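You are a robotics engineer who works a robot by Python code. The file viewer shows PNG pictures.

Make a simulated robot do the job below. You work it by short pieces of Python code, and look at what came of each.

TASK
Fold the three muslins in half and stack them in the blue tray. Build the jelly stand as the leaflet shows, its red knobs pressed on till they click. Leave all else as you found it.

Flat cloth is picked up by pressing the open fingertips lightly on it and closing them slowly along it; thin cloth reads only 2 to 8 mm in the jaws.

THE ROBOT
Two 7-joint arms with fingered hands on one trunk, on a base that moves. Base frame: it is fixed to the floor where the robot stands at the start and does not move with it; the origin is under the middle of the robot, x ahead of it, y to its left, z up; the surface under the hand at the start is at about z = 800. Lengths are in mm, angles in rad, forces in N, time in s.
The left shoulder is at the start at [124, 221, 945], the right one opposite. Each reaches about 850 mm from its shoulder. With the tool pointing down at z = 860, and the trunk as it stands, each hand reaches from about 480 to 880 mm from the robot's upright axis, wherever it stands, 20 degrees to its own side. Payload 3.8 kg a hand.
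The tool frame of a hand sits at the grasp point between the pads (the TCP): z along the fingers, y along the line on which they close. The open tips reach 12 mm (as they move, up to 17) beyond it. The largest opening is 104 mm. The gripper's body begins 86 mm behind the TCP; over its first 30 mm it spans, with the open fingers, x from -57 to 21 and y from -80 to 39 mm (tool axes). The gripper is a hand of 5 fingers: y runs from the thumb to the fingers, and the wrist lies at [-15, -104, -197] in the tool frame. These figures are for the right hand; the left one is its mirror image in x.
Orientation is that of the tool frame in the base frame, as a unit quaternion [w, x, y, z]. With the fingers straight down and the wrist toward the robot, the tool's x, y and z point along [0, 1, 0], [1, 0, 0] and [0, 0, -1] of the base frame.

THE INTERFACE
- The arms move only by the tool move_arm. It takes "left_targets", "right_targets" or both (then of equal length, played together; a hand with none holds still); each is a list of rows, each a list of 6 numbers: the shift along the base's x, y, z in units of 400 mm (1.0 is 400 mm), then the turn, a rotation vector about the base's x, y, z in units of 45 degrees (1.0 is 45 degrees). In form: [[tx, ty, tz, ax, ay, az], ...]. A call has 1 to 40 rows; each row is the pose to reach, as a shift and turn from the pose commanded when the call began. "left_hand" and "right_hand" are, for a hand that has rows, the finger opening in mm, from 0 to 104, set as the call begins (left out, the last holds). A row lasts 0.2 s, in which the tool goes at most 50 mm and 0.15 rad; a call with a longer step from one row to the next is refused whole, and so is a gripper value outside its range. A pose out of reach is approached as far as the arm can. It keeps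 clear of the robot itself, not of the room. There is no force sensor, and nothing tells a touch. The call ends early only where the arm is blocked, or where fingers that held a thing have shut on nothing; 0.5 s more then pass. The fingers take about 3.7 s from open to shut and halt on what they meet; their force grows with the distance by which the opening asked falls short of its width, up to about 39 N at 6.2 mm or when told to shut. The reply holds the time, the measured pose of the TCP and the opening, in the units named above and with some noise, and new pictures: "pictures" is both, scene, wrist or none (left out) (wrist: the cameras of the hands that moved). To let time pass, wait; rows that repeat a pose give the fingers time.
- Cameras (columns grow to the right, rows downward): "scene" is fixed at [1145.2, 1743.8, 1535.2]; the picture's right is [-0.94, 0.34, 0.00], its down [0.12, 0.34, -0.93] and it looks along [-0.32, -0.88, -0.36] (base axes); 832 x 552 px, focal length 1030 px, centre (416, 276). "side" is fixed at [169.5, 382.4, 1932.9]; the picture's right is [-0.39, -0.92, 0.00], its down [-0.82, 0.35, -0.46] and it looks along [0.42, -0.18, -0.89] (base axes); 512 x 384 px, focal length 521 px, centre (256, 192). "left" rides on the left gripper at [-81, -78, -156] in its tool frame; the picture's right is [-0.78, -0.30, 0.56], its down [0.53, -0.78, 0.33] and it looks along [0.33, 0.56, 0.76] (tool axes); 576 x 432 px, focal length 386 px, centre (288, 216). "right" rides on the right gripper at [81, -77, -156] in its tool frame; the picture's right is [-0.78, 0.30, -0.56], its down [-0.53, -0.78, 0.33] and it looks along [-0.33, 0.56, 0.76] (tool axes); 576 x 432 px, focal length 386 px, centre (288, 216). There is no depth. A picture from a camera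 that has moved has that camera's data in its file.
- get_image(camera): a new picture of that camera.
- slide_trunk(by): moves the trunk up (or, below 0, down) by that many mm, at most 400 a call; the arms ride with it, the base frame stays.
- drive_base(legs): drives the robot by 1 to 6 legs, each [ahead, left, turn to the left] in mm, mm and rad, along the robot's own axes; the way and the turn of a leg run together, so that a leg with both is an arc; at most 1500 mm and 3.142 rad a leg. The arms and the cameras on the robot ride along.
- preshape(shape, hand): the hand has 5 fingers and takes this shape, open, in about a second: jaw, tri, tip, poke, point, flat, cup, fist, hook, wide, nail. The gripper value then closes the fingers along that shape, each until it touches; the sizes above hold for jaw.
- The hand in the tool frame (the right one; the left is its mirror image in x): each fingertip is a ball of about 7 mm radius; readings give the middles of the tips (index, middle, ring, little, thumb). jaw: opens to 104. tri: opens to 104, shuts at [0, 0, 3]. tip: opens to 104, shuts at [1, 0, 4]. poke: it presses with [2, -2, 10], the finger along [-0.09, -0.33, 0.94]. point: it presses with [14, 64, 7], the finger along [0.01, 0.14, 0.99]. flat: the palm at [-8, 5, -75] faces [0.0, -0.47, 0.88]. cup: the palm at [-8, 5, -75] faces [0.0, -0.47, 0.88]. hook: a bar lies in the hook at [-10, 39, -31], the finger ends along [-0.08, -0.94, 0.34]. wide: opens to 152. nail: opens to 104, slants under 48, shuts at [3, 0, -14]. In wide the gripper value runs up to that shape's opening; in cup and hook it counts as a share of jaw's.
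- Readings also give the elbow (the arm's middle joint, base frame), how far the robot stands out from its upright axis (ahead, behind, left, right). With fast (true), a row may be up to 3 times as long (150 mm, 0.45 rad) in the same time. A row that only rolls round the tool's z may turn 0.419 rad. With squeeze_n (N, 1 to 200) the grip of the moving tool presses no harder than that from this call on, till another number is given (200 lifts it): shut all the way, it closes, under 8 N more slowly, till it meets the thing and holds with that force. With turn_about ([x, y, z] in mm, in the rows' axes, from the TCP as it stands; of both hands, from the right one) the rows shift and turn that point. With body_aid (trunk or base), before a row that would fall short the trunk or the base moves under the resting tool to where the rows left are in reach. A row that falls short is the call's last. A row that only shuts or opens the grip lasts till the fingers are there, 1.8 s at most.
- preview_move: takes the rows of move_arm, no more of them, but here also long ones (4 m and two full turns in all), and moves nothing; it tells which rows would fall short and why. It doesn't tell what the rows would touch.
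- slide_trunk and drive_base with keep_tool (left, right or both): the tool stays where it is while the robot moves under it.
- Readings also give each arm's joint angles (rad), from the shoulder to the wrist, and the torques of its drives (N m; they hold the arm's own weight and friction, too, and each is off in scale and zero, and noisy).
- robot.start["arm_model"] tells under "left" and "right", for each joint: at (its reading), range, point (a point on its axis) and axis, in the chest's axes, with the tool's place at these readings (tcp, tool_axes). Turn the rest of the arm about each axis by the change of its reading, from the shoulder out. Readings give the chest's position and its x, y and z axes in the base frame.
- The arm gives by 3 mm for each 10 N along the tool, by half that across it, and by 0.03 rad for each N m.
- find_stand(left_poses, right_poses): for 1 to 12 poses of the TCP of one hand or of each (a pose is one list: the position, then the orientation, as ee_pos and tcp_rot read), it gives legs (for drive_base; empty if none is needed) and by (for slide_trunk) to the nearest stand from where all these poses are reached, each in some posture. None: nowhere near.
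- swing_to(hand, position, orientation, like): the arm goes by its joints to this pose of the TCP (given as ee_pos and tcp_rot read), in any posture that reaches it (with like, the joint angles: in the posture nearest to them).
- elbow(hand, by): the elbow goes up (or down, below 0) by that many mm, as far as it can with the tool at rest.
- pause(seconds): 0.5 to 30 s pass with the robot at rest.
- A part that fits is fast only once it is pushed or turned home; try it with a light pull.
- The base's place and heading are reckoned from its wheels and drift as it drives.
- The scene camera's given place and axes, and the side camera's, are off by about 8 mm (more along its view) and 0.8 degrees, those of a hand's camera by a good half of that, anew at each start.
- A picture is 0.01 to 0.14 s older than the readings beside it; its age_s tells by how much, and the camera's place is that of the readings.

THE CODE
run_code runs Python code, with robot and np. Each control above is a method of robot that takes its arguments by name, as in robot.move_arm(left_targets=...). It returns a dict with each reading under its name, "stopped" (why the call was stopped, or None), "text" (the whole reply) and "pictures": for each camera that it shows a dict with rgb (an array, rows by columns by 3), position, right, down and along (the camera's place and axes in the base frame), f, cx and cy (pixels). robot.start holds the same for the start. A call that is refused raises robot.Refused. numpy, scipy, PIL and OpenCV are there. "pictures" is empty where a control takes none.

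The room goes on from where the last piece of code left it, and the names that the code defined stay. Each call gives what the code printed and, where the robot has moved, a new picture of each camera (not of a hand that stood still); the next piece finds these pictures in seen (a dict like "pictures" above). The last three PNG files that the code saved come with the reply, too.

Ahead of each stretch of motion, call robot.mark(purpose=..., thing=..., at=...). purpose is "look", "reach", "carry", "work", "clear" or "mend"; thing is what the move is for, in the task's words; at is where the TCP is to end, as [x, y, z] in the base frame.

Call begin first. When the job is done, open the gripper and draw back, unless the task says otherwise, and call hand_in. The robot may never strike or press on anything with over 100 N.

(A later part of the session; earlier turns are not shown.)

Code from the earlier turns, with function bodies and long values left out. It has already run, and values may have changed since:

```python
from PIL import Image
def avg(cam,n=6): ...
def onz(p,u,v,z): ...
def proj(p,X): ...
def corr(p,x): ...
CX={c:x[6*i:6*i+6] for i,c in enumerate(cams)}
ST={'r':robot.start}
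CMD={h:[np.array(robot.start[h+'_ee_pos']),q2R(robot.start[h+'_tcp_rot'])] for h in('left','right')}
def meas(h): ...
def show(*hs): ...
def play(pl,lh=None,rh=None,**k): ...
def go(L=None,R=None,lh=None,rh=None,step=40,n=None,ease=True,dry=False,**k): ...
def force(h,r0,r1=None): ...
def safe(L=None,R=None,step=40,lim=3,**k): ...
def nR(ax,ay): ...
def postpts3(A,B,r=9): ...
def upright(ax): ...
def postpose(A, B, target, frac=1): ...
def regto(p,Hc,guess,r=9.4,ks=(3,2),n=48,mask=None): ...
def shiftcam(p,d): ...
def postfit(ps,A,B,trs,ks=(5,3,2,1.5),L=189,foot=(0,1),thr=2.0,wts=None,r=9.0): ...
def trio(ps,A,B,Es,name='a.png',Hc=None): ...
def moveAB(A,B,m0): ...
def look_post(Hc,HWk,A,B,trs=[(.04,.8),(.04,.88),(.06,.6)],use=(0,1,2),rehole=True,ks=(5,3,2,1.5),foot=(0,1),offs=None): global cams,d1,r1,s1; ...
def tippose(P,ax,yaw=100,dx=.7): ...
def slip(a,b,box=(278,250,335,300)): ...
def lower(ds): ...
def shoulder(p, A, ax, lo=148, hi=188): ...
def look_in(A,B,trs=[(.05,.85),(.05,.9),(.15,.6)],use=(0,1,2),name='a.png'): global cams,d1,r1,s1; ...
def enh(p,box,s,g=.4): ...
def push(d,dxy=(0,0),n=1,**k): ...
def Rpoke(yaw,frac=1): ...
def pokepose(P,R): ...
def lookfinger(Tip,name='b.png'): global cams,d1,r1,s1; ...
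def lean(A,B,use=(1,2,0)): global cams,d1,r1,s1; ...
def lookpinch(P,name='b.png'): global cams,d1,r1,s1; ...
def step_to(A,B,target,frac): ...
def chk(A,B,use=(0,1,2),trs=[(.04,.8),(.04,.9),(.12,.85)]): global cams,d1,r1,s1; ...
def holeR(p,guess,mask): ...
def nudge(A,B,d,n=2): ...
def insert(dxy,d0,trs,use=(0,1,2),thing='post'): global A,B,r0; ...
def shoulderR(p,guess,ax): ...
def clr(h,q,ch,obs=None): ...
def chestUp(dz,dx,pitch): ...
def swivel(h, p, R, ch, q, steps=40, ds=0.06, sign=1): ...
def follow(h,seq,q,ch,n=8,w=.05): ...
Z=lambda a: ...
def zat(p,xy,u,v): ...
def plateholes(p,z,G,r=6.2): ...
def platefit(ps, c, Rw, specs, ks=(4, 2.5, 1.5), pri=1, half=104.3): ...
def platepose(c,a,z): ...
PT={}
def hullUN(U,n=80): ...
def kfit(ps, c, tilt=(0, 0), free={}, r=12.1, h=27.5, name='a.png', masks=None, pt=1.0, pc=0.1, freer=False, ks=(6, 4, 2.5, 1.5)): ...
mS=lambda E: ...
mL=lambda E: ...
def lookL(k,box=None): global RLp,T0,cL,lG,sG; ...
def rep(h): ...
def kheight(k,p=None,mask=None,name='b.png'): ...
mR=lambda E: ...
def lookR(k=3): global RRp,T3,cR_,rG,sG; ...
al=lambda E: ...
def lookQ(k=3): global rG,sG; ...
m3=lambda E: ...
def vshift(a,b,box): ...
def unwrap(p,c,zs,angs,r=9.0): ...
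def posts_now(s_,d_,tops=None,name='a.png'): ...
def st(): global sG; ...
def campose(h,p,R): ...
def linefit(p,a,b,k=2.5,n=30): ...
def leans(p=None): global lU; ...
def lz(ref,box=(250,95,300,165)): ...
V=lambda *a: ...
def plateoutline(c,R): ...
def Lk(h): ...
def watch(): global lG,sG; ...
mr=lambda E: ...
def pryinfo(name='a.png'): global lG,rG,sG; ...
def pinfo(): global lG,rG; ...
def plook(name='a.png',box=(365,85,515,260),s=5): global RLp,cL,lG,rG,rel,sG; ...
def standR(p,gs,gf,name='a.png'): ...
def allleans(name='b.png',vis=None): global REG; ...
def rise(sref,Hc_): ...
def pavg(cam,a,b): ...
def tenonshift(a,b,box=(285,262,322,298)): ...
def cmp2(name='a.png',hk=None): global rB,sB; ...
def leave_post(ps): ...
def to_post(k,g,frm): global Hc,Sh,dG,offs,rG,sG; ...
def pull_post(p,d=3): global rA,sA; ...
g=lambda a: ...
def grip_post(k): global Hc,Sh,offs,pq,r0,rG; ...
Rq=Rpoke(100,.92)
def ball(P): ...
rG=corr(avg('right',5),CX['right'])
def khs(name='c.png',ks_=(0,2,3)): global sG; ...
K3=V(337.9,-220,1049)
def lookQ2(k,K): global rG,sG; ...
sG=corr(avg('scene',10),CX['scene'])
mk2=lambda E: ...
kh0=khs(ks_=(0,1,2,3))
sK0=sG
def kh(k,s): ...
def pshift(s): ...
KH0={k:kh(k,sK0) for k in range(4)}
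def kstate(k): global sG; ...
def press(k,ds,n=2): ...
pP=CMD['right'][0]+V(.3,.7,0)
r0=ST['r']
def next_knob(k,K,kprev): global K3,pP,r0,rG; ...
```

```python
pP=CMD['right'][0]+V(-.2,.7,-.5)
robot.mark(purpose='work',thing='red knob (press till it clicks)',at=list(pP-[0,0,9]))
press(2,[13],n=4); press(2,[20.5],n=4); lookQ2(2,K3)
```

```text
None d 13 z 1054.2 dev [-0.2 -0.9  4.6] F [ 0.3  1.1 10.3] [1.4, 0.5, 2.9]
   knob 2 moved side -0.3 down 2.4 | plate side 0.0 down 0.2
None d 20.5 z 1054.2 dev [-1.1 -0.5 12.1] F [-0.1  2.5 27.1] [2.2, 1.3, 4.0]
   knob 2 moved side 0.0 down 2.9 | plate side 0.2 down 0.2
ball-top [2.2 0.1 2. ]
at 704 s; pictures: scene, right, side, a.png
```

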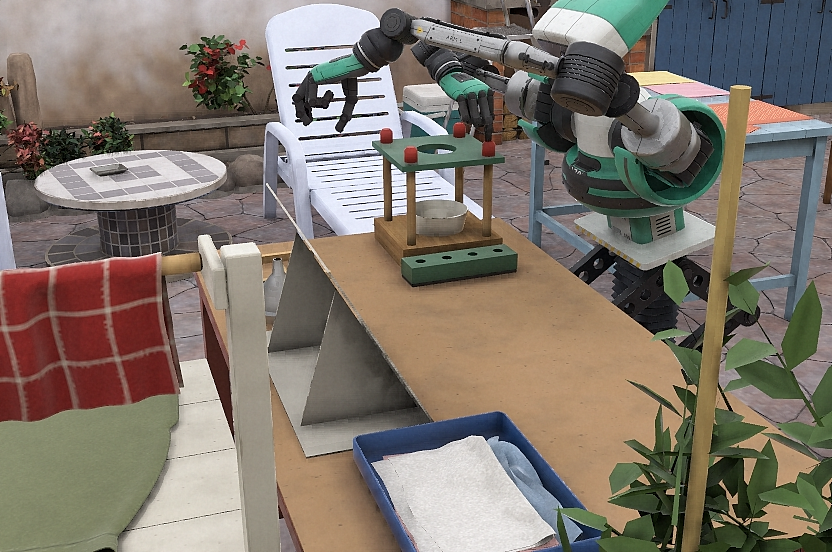

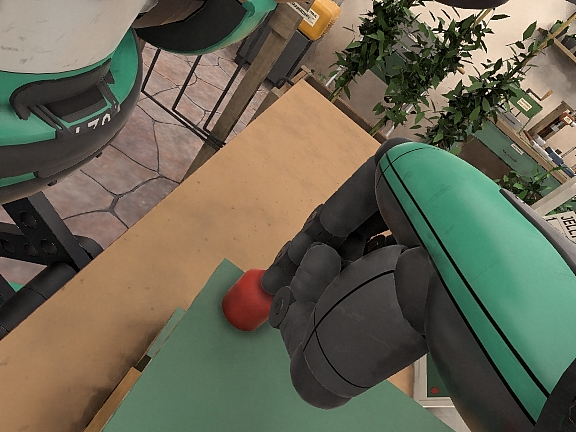

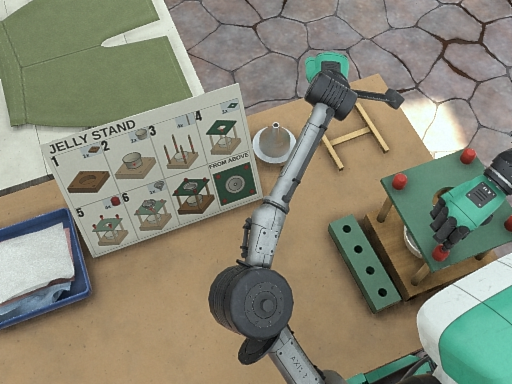

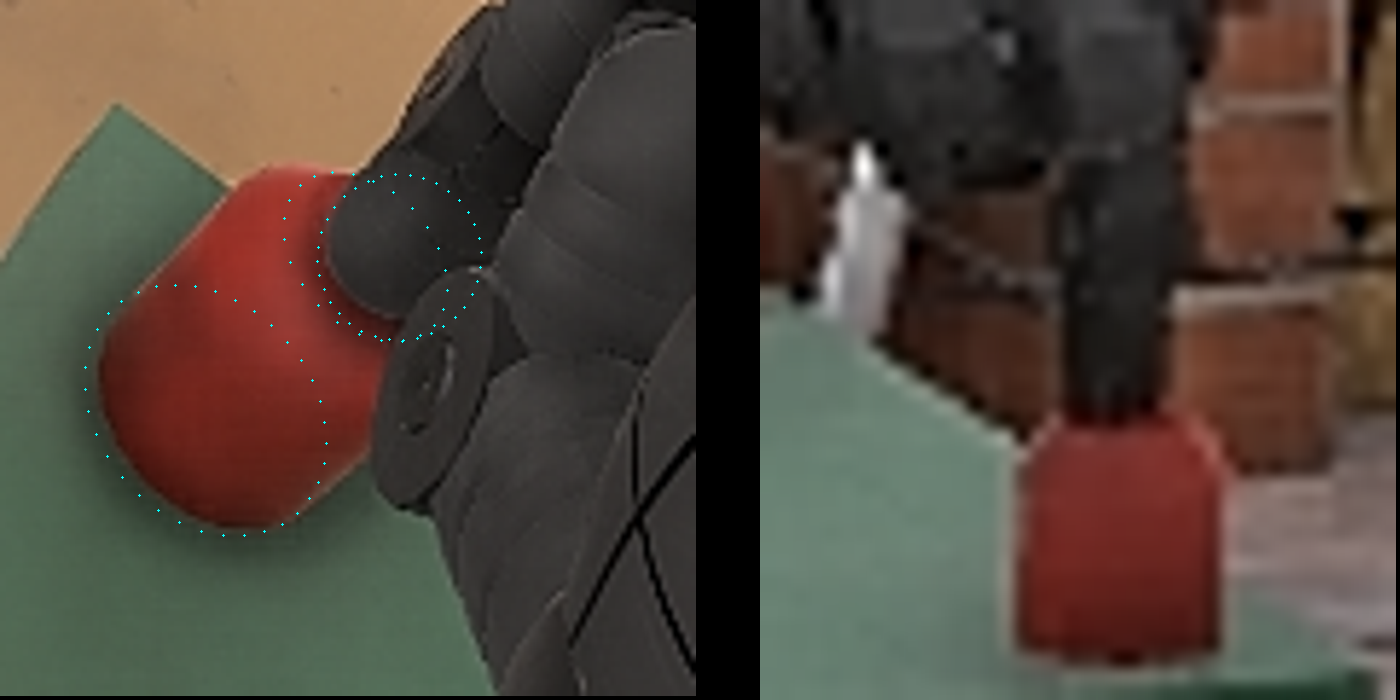

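```python
next_knob(0,V(501,-63,1049),2)
```

```text
clear {'LR': (72, 'cam', 'palm_o', 6)} ikerr {'right': np.float64(0.0)} {'right': array([ 1.82,  0.88, -1.18,  1.63,  2.41, -1.42, -0.83])}
right [ 504.1  -64.5 1063. ] ypr [99.2 17.9  5.1] gap 0.0 dev [ 0.1  0.1 -0.1] q [2.0, 0.911, -1.403, 1.642, 2.534, -1.354, -0.904] tq [13.11, 0.12, 7.95, -0.48, 0.72, 0.57, -0.15] elbow [317.0, -411.9, 1113.0]
base [39.7, 20.1, 0.001] chest [79.6, 21.4, 1078.5] t 706.3
   knob 2 moved side -0.4 down 1.8 | plate side 0.2 down 0.2
[ 500.99  -62.78 1022.84   -0.03   -0.05   12.75   27.8 ] 0.08
knob top [ 501.1  -62.1 1049. ]
ball-top [ 0.4 -5.4 11.7]
at 706 s; pictures: scene, right, side, b.png, a.png
```

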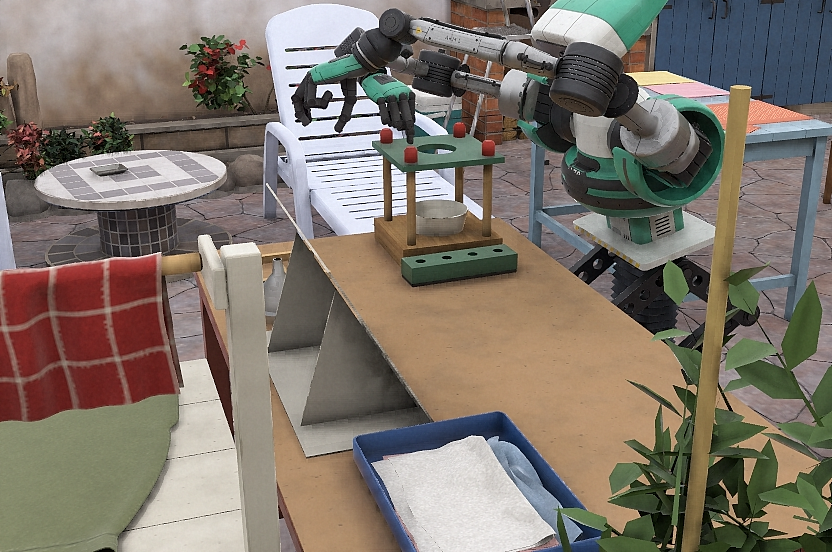

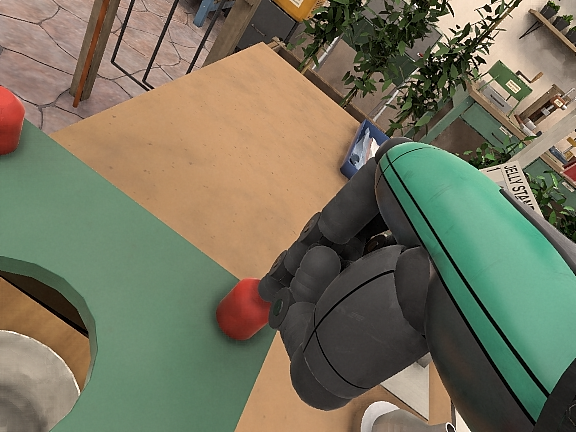

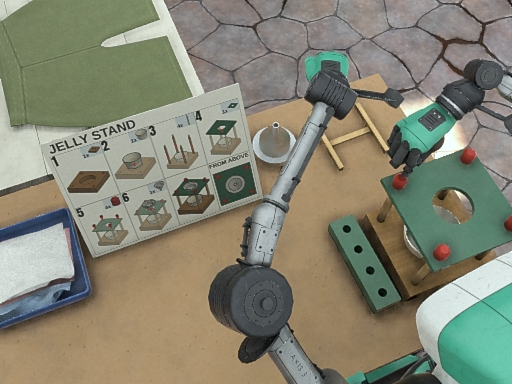

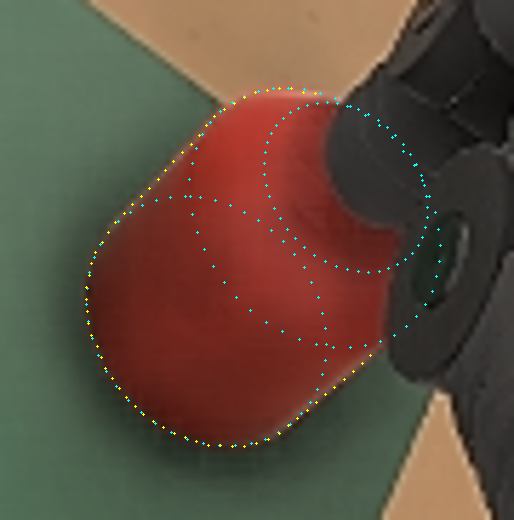

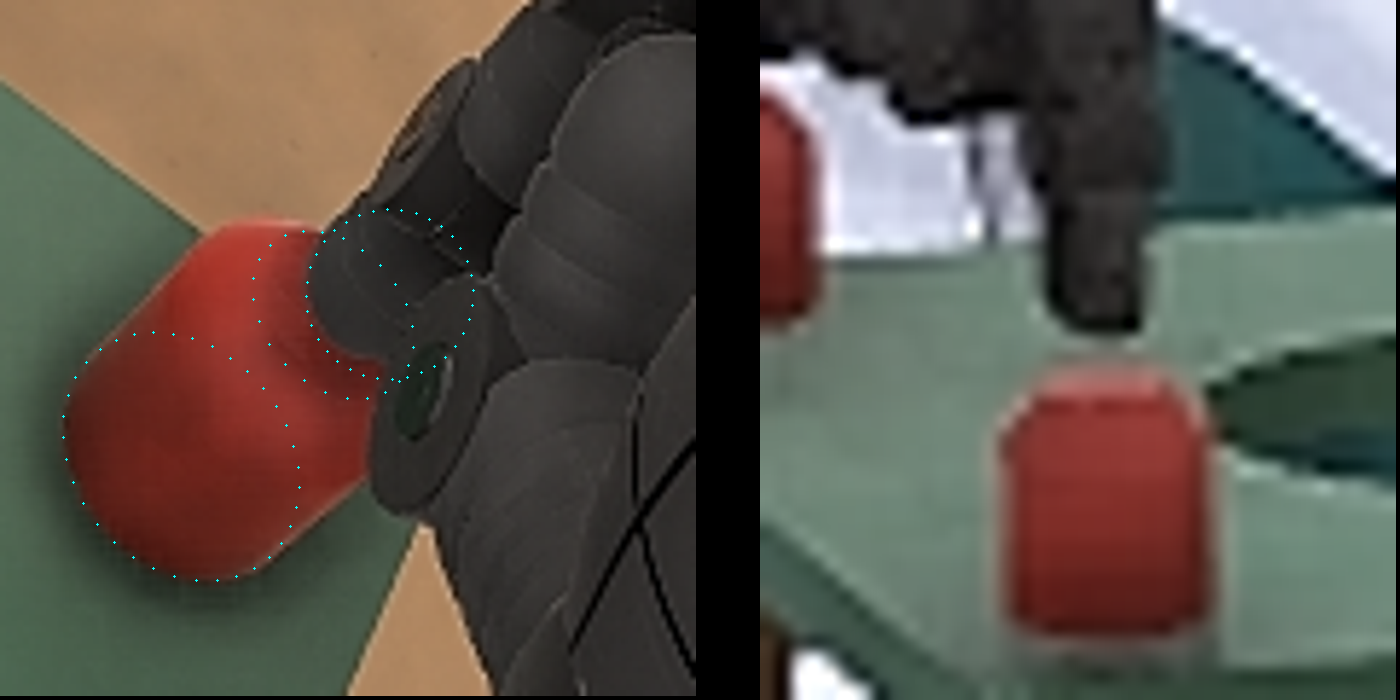

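```python
import inspect
pP=CMD['right'][0]+V(-.6,2.8,-.5)
robot.mark(purpose='work',thing='red knob',at=list(pP+V(0,0,-20)))
p0=CMD['right'][0].copy()
r=play({'right':[(pP+V(0,0,-1),Rq),(pP+V(0,0,-3),Rq)]})
press(0,[13],n=4)
```

```text
None d 13 z 1055.6 dev [-0.9 -0.4  6. ] F [-0.2 -0.2 11.6] [1.9, -1.3, 3.0]
   knob 0 moved side -0.3 down 1.6 | plate side 0.2 down 0.2
at 708 s; pictures: scene, right, side
```

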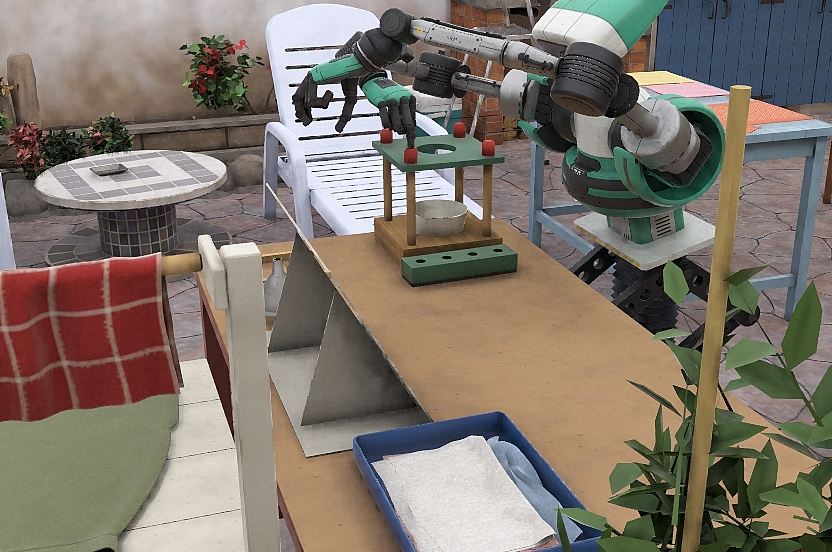

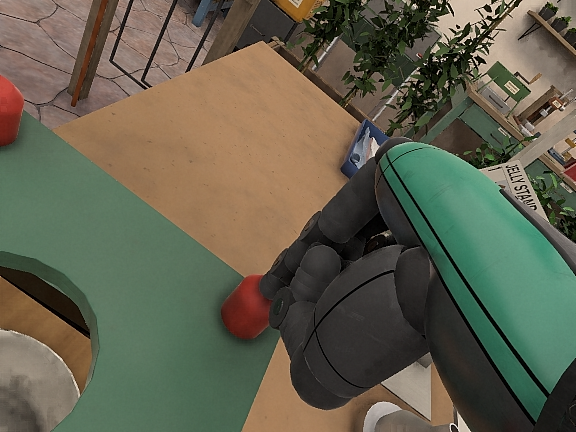

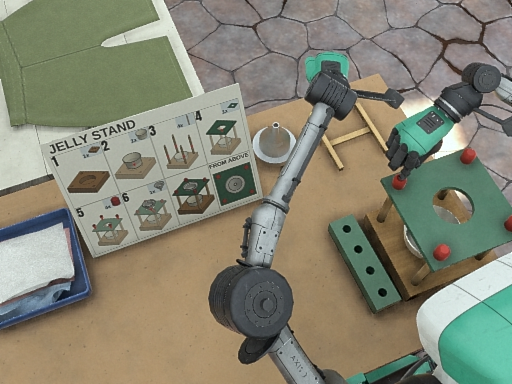

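```python
press(0,[20.5],n=4)
```

```text
None d 20.5 z 1055.1 dev [-2.4 -0.7 13. ] F [-0.2 -1.9 24.4] [2.6, 0.9, 2.4]
   knob 0 moved side 1.3 down 2.2 | plate side 0.2 down 0.5
at 710 s; pictures: scene, side
```

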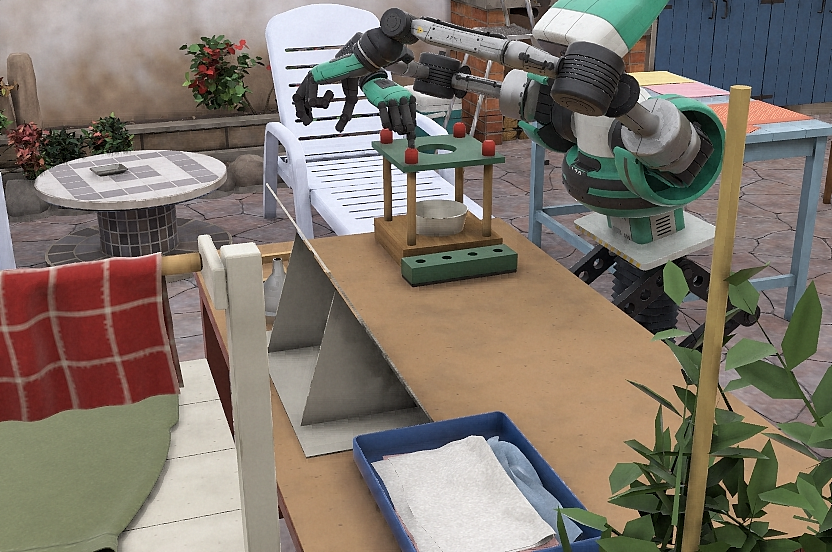

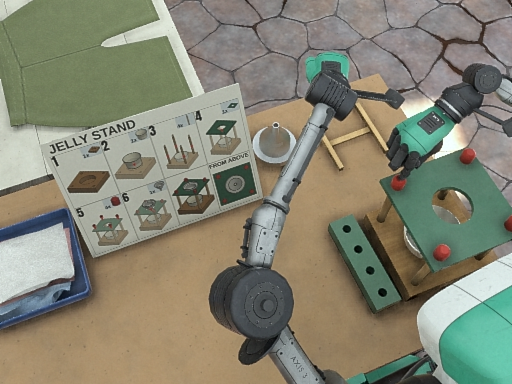

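```python
lookQ2(0,K3)
```

```text
ball-top [-1.1  0.2  4.3]
at 710 s; pictures: a.png
```

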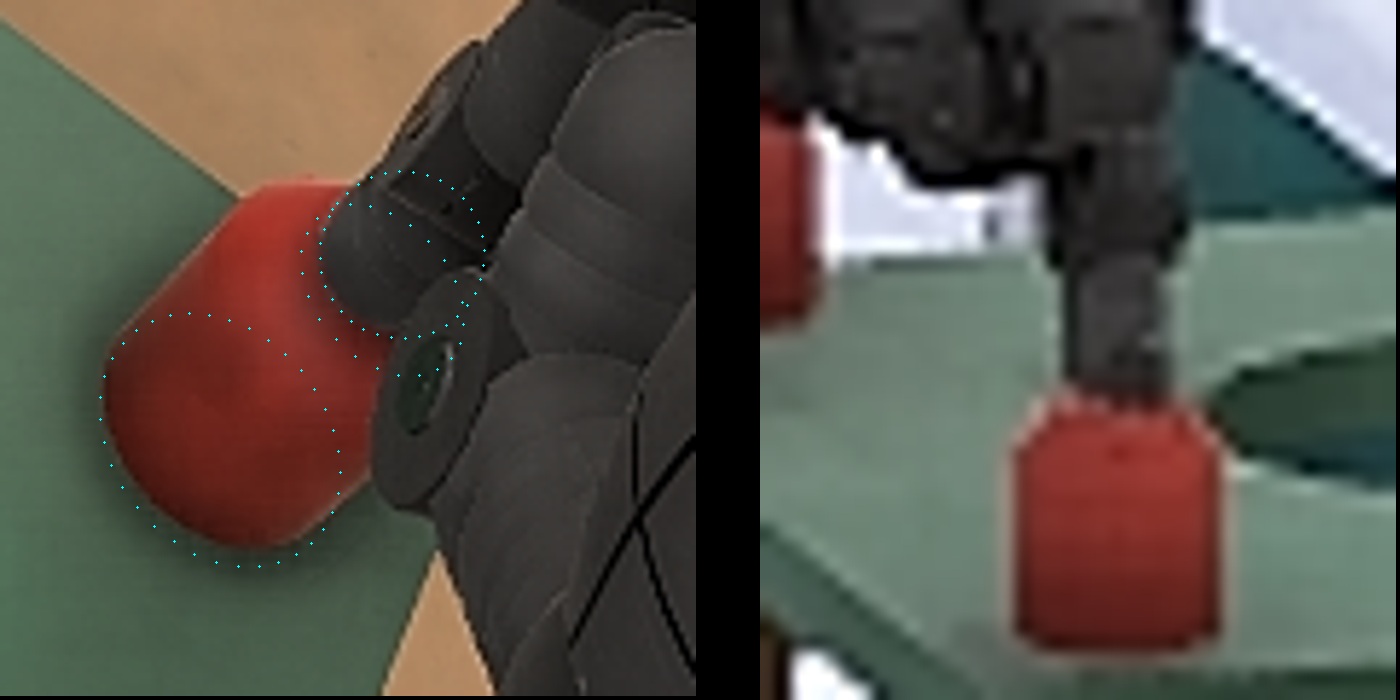

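```python
press(0,[22.5],n=2)
next_knob(1,V(497.5,-223,1049),0)
```

```text
None d 22.5 z 1055.0 dev [-2.8 -1.1 14.9] F [-0.5 -2.2 26.8] [1.4, 2.5, 4.2]
   knob 0 moved side 1.8 down 2.6 | plate side 0.5 down 0.7
clear {'LR': (75, 'cam', 'palm_o', 2)} ikerr {'right': np.float64(0.0)} {'right': array([ 1.8 ,  1.13, -1.13,  1.48,  2.5 , -1.73, -1.06])}
right [ 500.2 -224.9 1063.6] ypr [99.2 17.7  4.8] gap 0.0 dev [-0.3 -0.3  0.5] q [1.953, 1.159, -1.342, 1.497, 2.566, -1.695, -1.107] tq [11.07, -0.95, 7.12, -0.35, 0.82, 0.39, -0.21] elbow [260.0, -454.9, 1099.0]
base [39.7, 20.1, 0.001] chest [78.6, 21.3, 1080.1] t 713.2
   knob 0 moved side 0.8 down 2.1 | plate side 0.2 down 0.5
[ 498.64 -220.39 1022.67   -0.01   -0.02   12.75   27.8 ] 0.08
knob top [ 498.9 -219.4 1049. ]
ball-top [-1.2 -3.8 12. ]
at 713 s; pictures: scene, right, side, b.png, a.png
```

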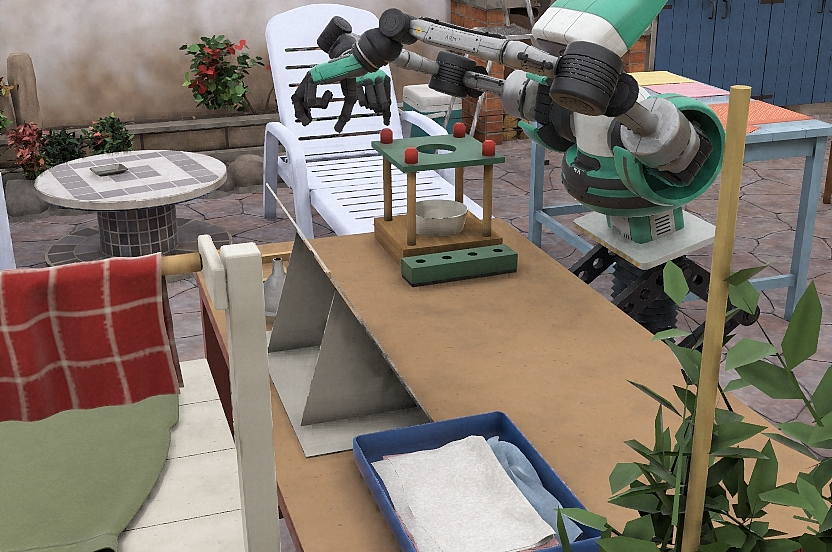

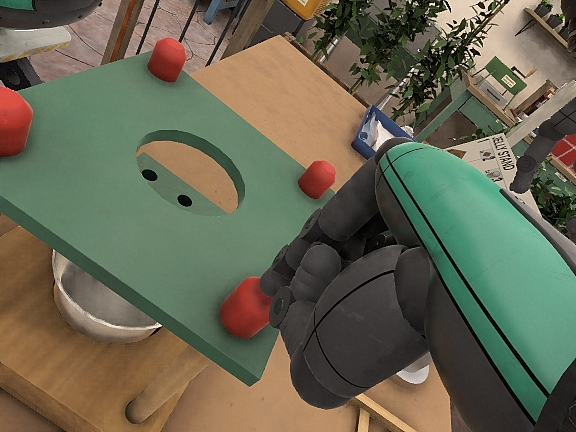

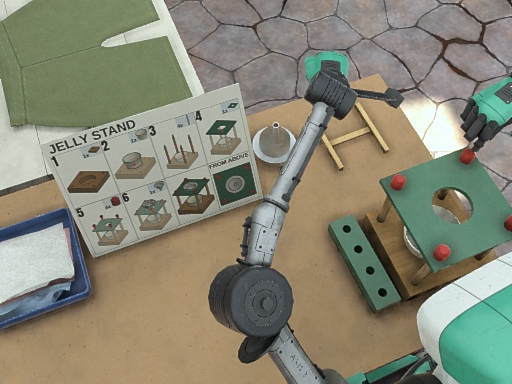

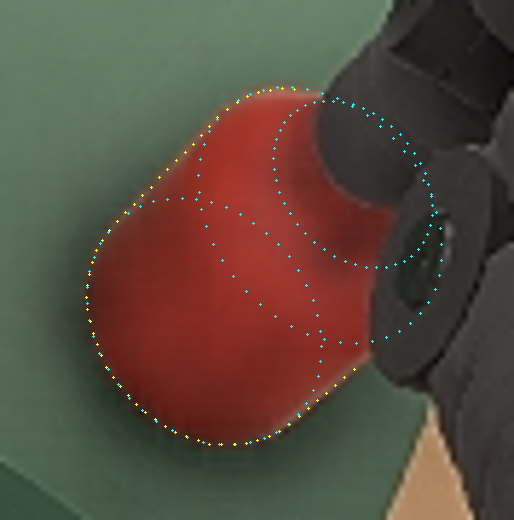

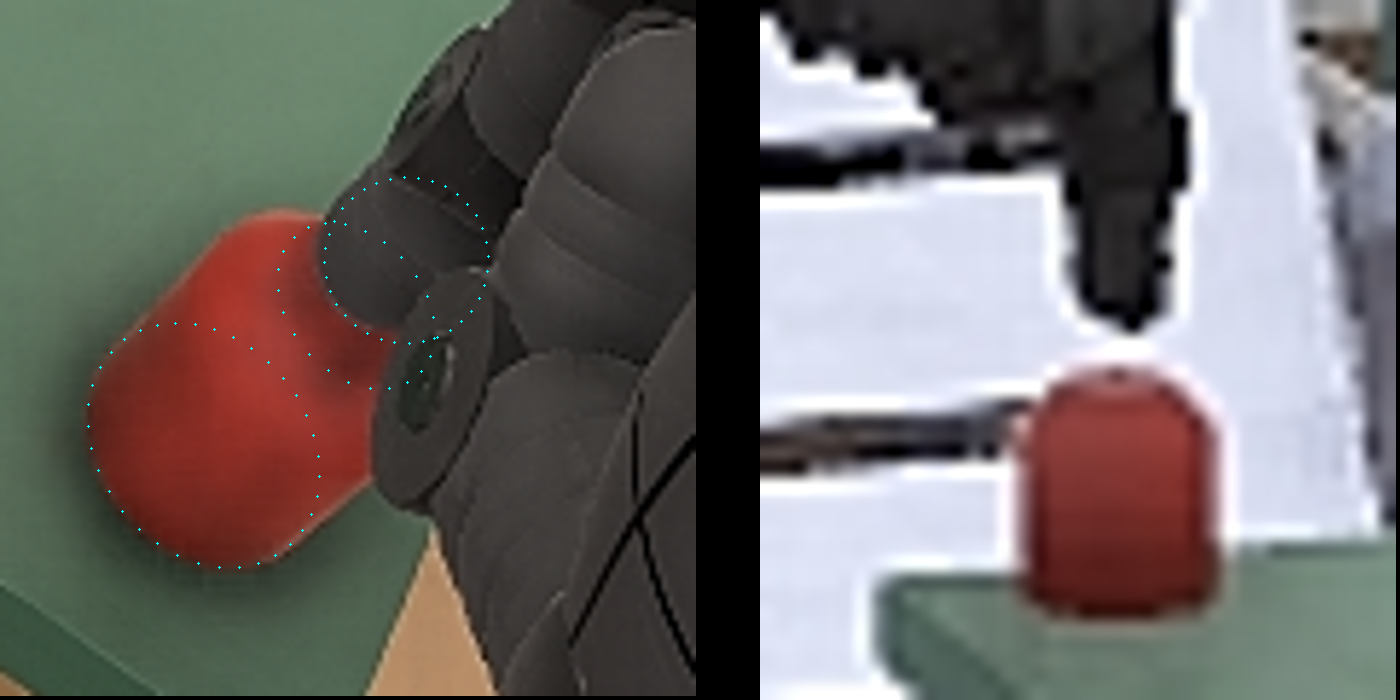

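```python
kstate(1)
pP=CMD['right'][0]+V(1.0,1.4,-.7)
robot.mark(purpose='work',thing='red knob',at=list(pP+V(0,0,-21)))
r=play({'right':[(pP+V(0,0,-2),Rq),(pP+V(0,0,-5),Rq),(pP+V(.5,-.1,-8),Rq),(pP+V(.8,-.2,-11),Rq),(pP+V(1.1,-.3,-13),Rq)]}); rep('right'); kstate(1); lookQ2(1,K3)
```

```text
knob 1 moved side 0.7 down 0.1 | plate side 0.2 down 0.5
None right [ 501.8 -222.9 1056.7] dev [-0.8  0.6  7.3] gap 0.0 F [ 0.3  0.8 11.9] [[1.9, 1.2, 3.3], [-8.9, -2.8, -46.6], [6.4, -3.4, -41.4]]
   knob 1 moved side -0.3 down 0.9 | plate side 0.2 down 0.5
ball-top [ 0.4 -1.7  5.1]
at 715 s; pictures: scene, right, side, a.png
```

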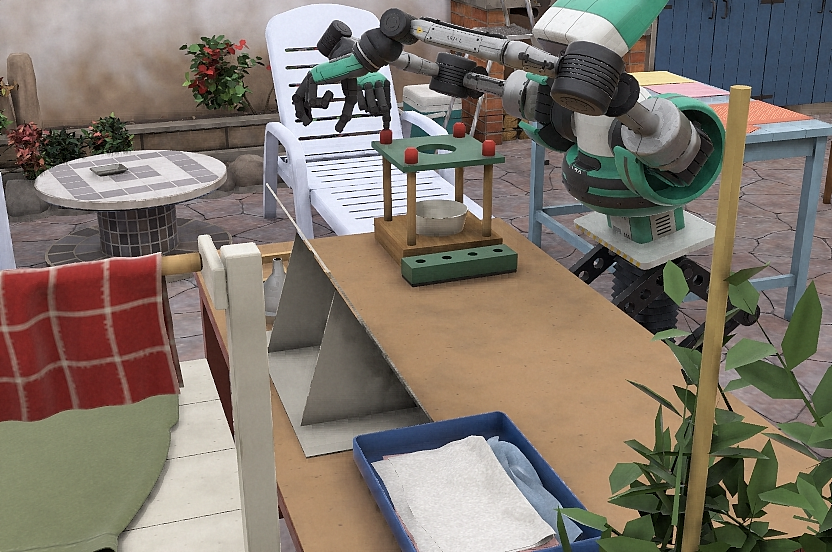

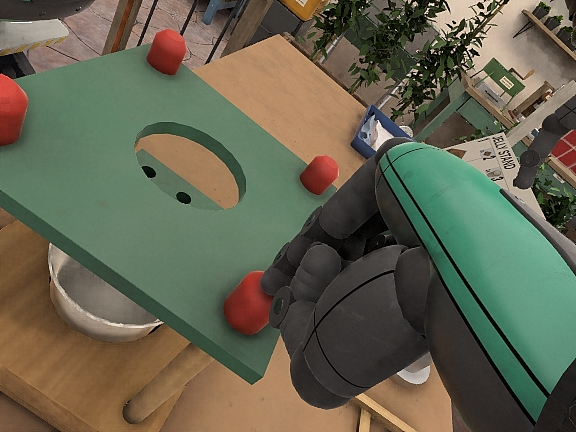

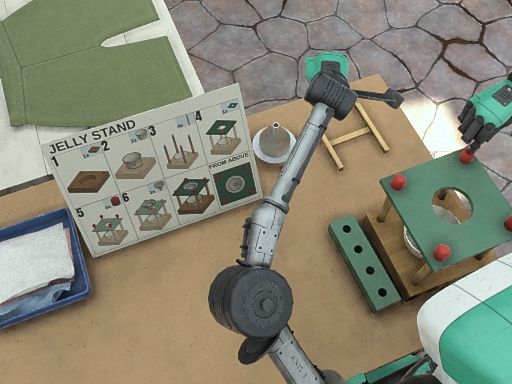

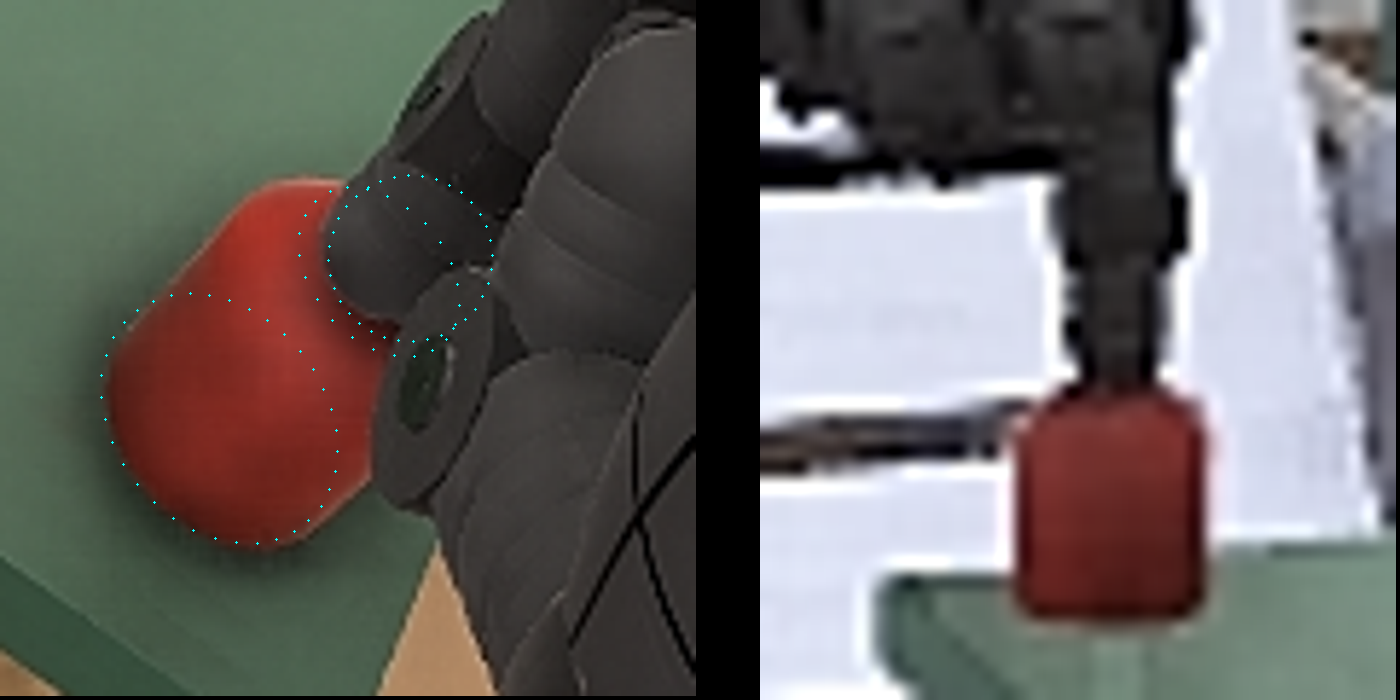

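```python
press(1,[21.5],n=4); lookQ2(1,K3)
```

```text
None d 21.5 z 1055.5 dev [-2.3  0.3 14.6] F [-0.7 -0.3 26.4] [2.0, 0.0, 3.3]
   knob 1 moved side -0.1 down 1.1 | plate side 1.0 down 0.2
ball-top [ 0.  -3.4  3.5]
at 716 s; pictures: scene, side, a.png
```

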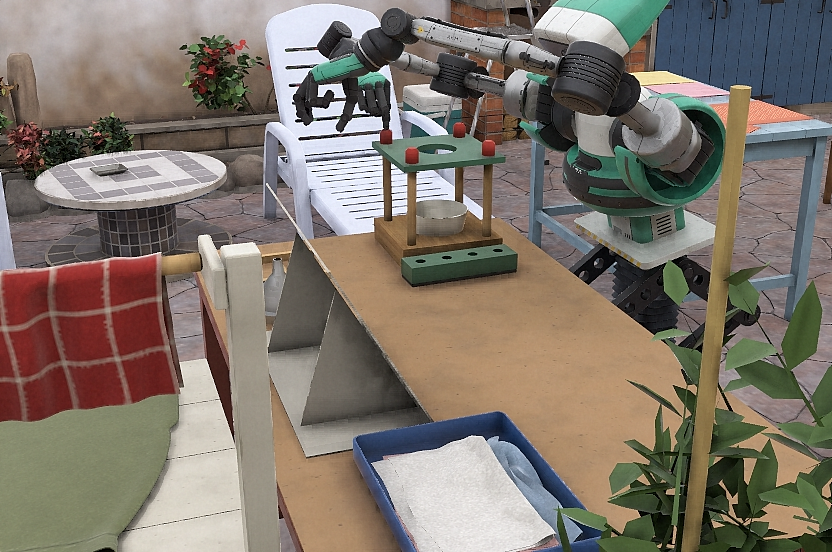

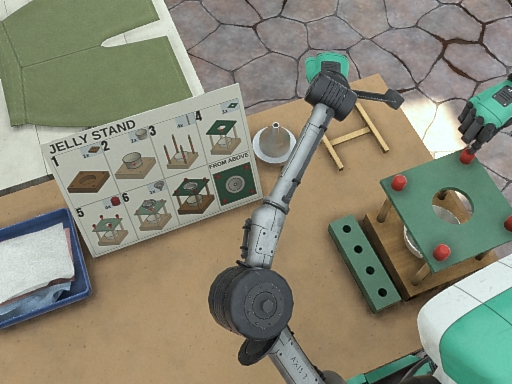

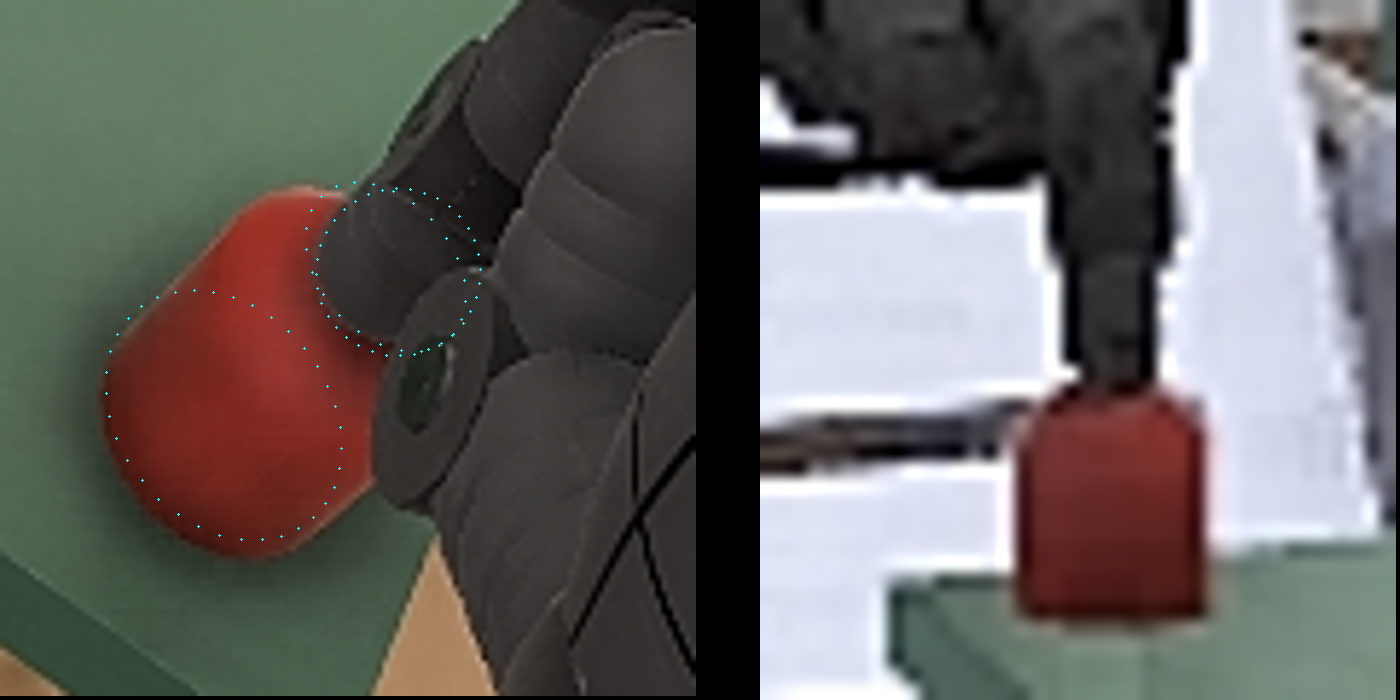

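```python
press(1,[26.5],n=3); lookQ2(1,K3)
```

```text
None d 26.5 z 1055.2 dev [-3.2 -0.3 19.3] F [-0.9 -1.9 36.2] [2.0, 1.4, 3.6]
   knob 1 moved side 0.5 down 1.3 | plate side 1.2 down 0.5
ball-top [-0.5 -2.7  3.4]
at 717 s; pictures: scene, side, a.png
```

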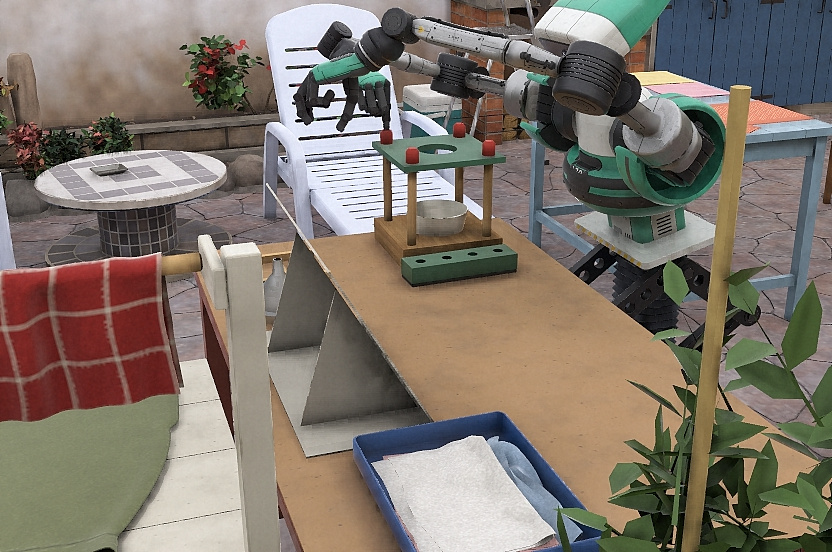

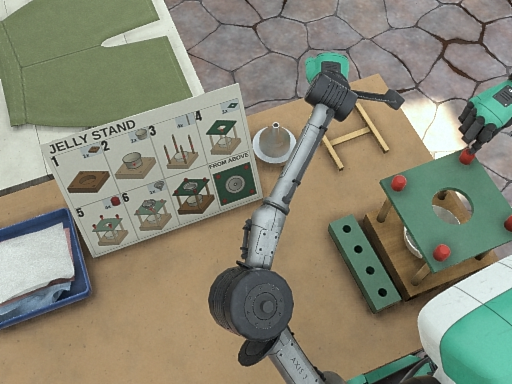

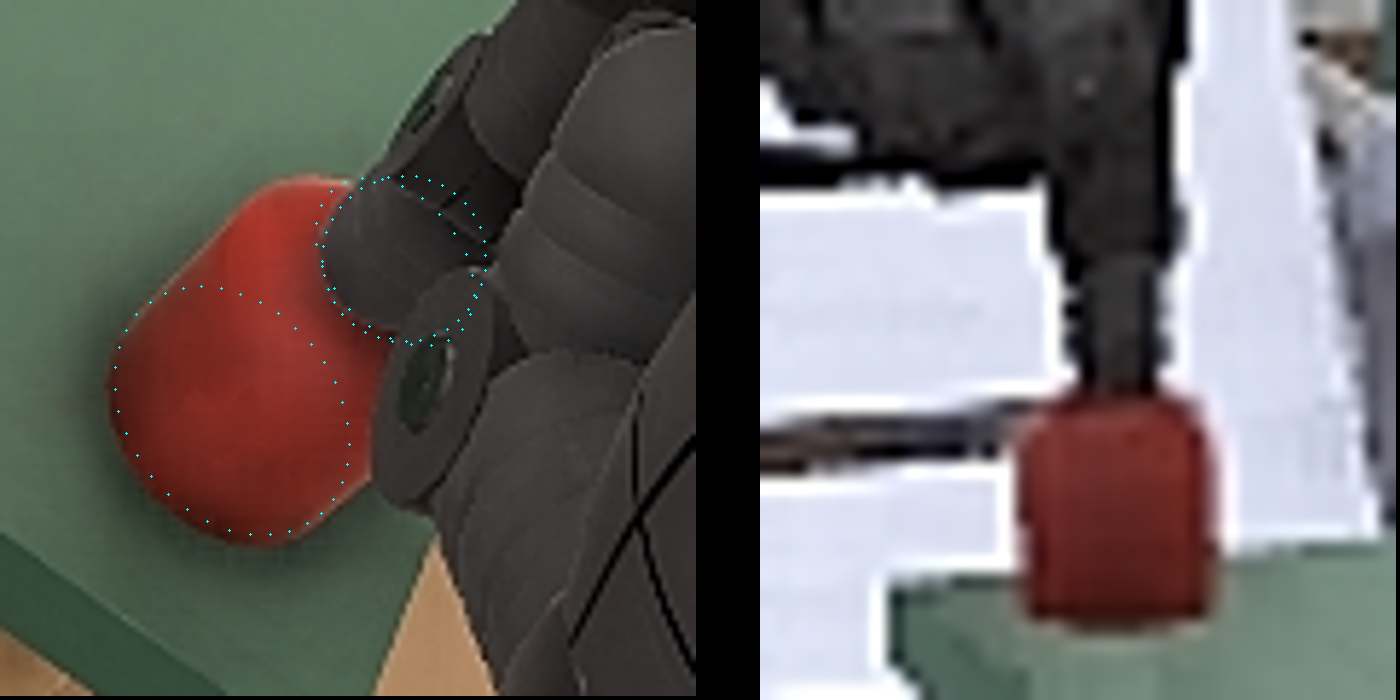

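```python
robot.mark(purpose='clear',thing='red knob',at=list(pP+V(0,0,25)))
r=play({'right':[(pP+V(1.8,-.4,-19),Rq),(pP+V(.7,-.2,-10),Rq),(pP+V(0,0,-2),Rq),(pP+V(0,-1,12),Rq),(pP+V(0,-3,25),Rq)]}); rep('right')
for k in range(4): kstate(k)
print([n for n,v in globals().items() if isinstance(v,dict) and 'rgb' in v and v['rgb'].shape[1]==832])
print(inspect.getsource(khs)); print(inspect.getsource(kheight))
```

```text
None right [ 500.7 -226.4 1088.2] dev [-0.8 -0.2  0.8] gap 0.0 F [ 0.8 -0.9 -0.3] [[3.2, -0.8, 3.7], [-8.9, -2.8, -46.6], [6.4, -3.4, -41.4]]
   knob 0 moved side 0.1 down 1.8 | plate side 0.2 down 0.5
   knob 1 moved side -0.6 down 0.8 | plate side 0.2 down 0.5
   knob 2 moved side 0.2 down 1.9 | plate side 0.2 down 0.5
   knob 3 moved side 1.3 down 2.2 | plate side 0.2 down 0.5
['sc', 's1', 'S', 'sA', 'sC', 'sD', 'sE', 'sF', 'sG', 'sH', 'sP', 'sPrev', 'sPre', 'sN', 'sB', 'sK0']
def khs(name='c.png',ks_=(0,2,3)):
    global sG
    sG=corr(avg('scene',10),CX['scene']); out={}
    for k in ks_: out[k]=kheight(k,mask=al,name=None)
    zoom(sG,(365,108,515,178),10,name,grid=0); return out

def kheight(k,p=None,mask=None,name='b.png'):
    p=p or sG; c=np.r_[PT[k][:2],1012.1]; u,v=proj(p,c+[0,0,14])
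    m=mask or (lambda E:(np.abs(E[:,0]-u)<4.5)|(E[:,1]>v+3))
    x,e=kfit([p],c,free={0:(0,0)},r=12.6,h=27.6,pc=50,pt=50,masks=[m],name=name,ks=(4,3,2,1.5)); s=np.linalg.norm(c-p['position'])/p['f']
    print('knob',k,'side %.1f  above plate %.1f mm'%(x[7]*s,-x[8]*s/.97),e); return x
at 718 s; pictures: scene, right, left, side
```

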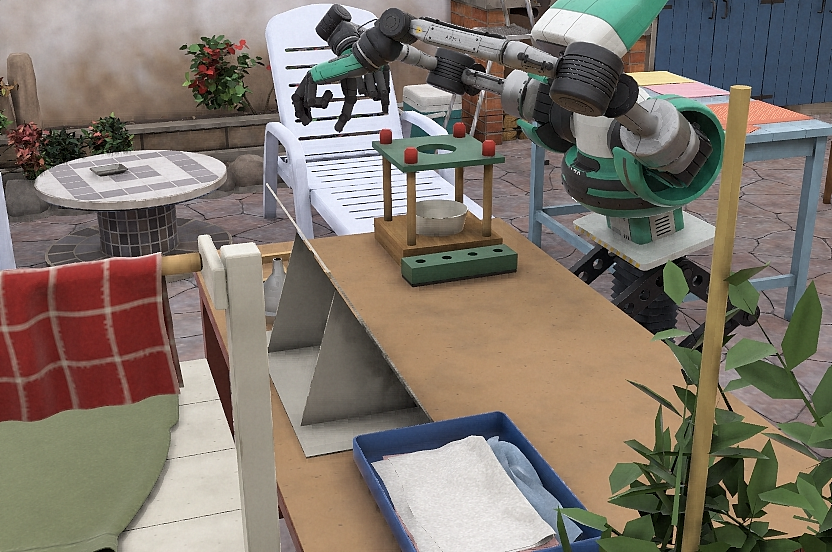

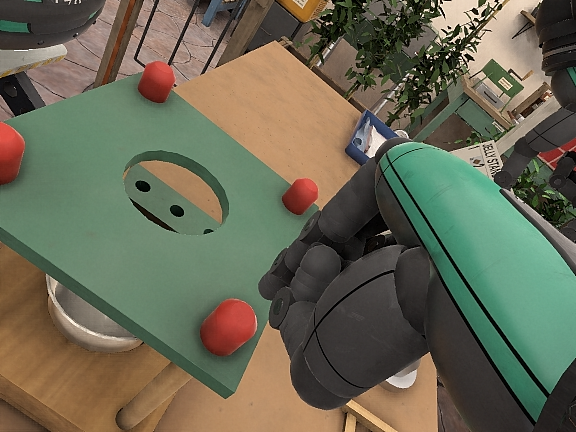

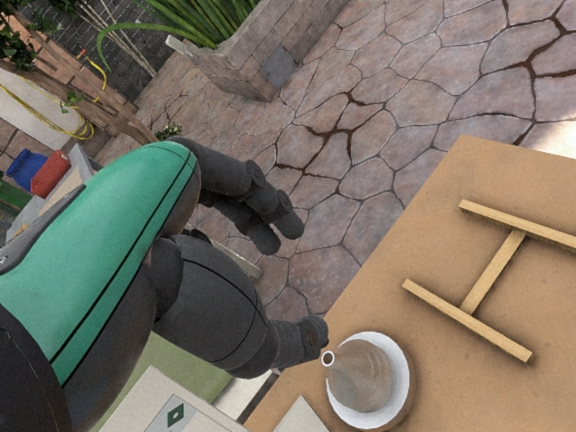

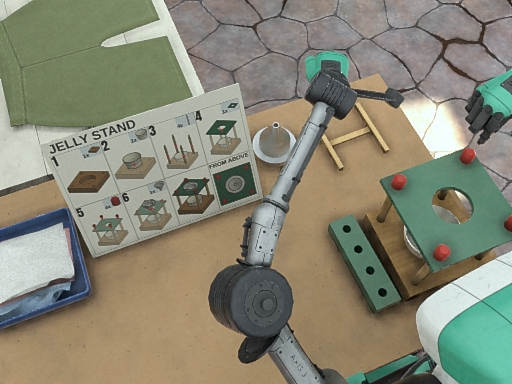

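```python
sN2=corr(avg('scene',20),CX['scene'])
o=Image.new('RGB',(1600,1000))
for k in range(4):
    u,v=proj(sN2,np.r_[PT[k][:2],1026]); box=(int(u)-12,int(v)-15,int(u)+13,int(v)+16)
    for j,s in enumerate([sK0,sN2]):
        o.paste(Image.fromarray(s['rgb']).crop(box).resize((400,496),Image.BICUBIC),(400*k,500*j))
    for s in (sK0,sN2):
        im=s['rgb'].astype(float); col=im[int(v)-12:int(v)+12,int(round(u))-2:int(round(u))+3].mean(1)
        print(k,np.round(col[:,0]-col[:,1]).astype(int))
o.save('a.png')
print(KH0,[x[7:] for x in (kh0.values() if isinstance(kh0,dict) else kh0)])
```

```text
0 [-24 -24 -19   6  51  88 102 103 101 100  97  93  89  87  82  76  71  66
  61  55  40  14  -3 -12]
0 [-25 -25 -24 -18  11  59  94 105 105 104 103 100  96  93  89  83  76  69
  65  61  54  33   4 -14]
1 [ -4  -4  -5  -2  11  49  80  95  99  99  95  92  89  86  82  78  73  69
  66  56  33   4 -14 -17]
1 [ -5  -4  -4  -4   2  25  63  88  93  90  86  83  80  76  73  69  66  64
  62  58  41  13  -9 -17]
2 [ 18  27  34  38  53  78  98 104 104 101  96  91  86  82  79  75  70  66
  64  59  45  19  -5 -16]
2 [ 18  27  34  36  39  52  75  94 103 104 102  98  95  91  86  81  76  69
  65  62  57  41  16  -5]
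3 [ -5  -6 -12 -23 -21   8  46  70  77  76  73  69  65  63  60  58  54  50
  46  39  21  -3 -18 -22]
3 [-32 -26 -24 -32 -35 -17  28  74  96  98  95  90  86  80  75  68  62  57
  53  49  40  19  -7 -21]
{0: array([0.66710518, 1.41089433]), 1: array([3.06572439, 1.31660657]), 2: array([2.64400985, 0.83465575]), 3: array([2.86400254, 1.33253143])} [array([ 0.36009875, -0.70848728]), array([ 1.44605508, -0.54455655]), array([ 1.33998973, -0.33858228]), array([ 1.33753624, -0.47685193])]
at 718 s; pictures: a.png
```

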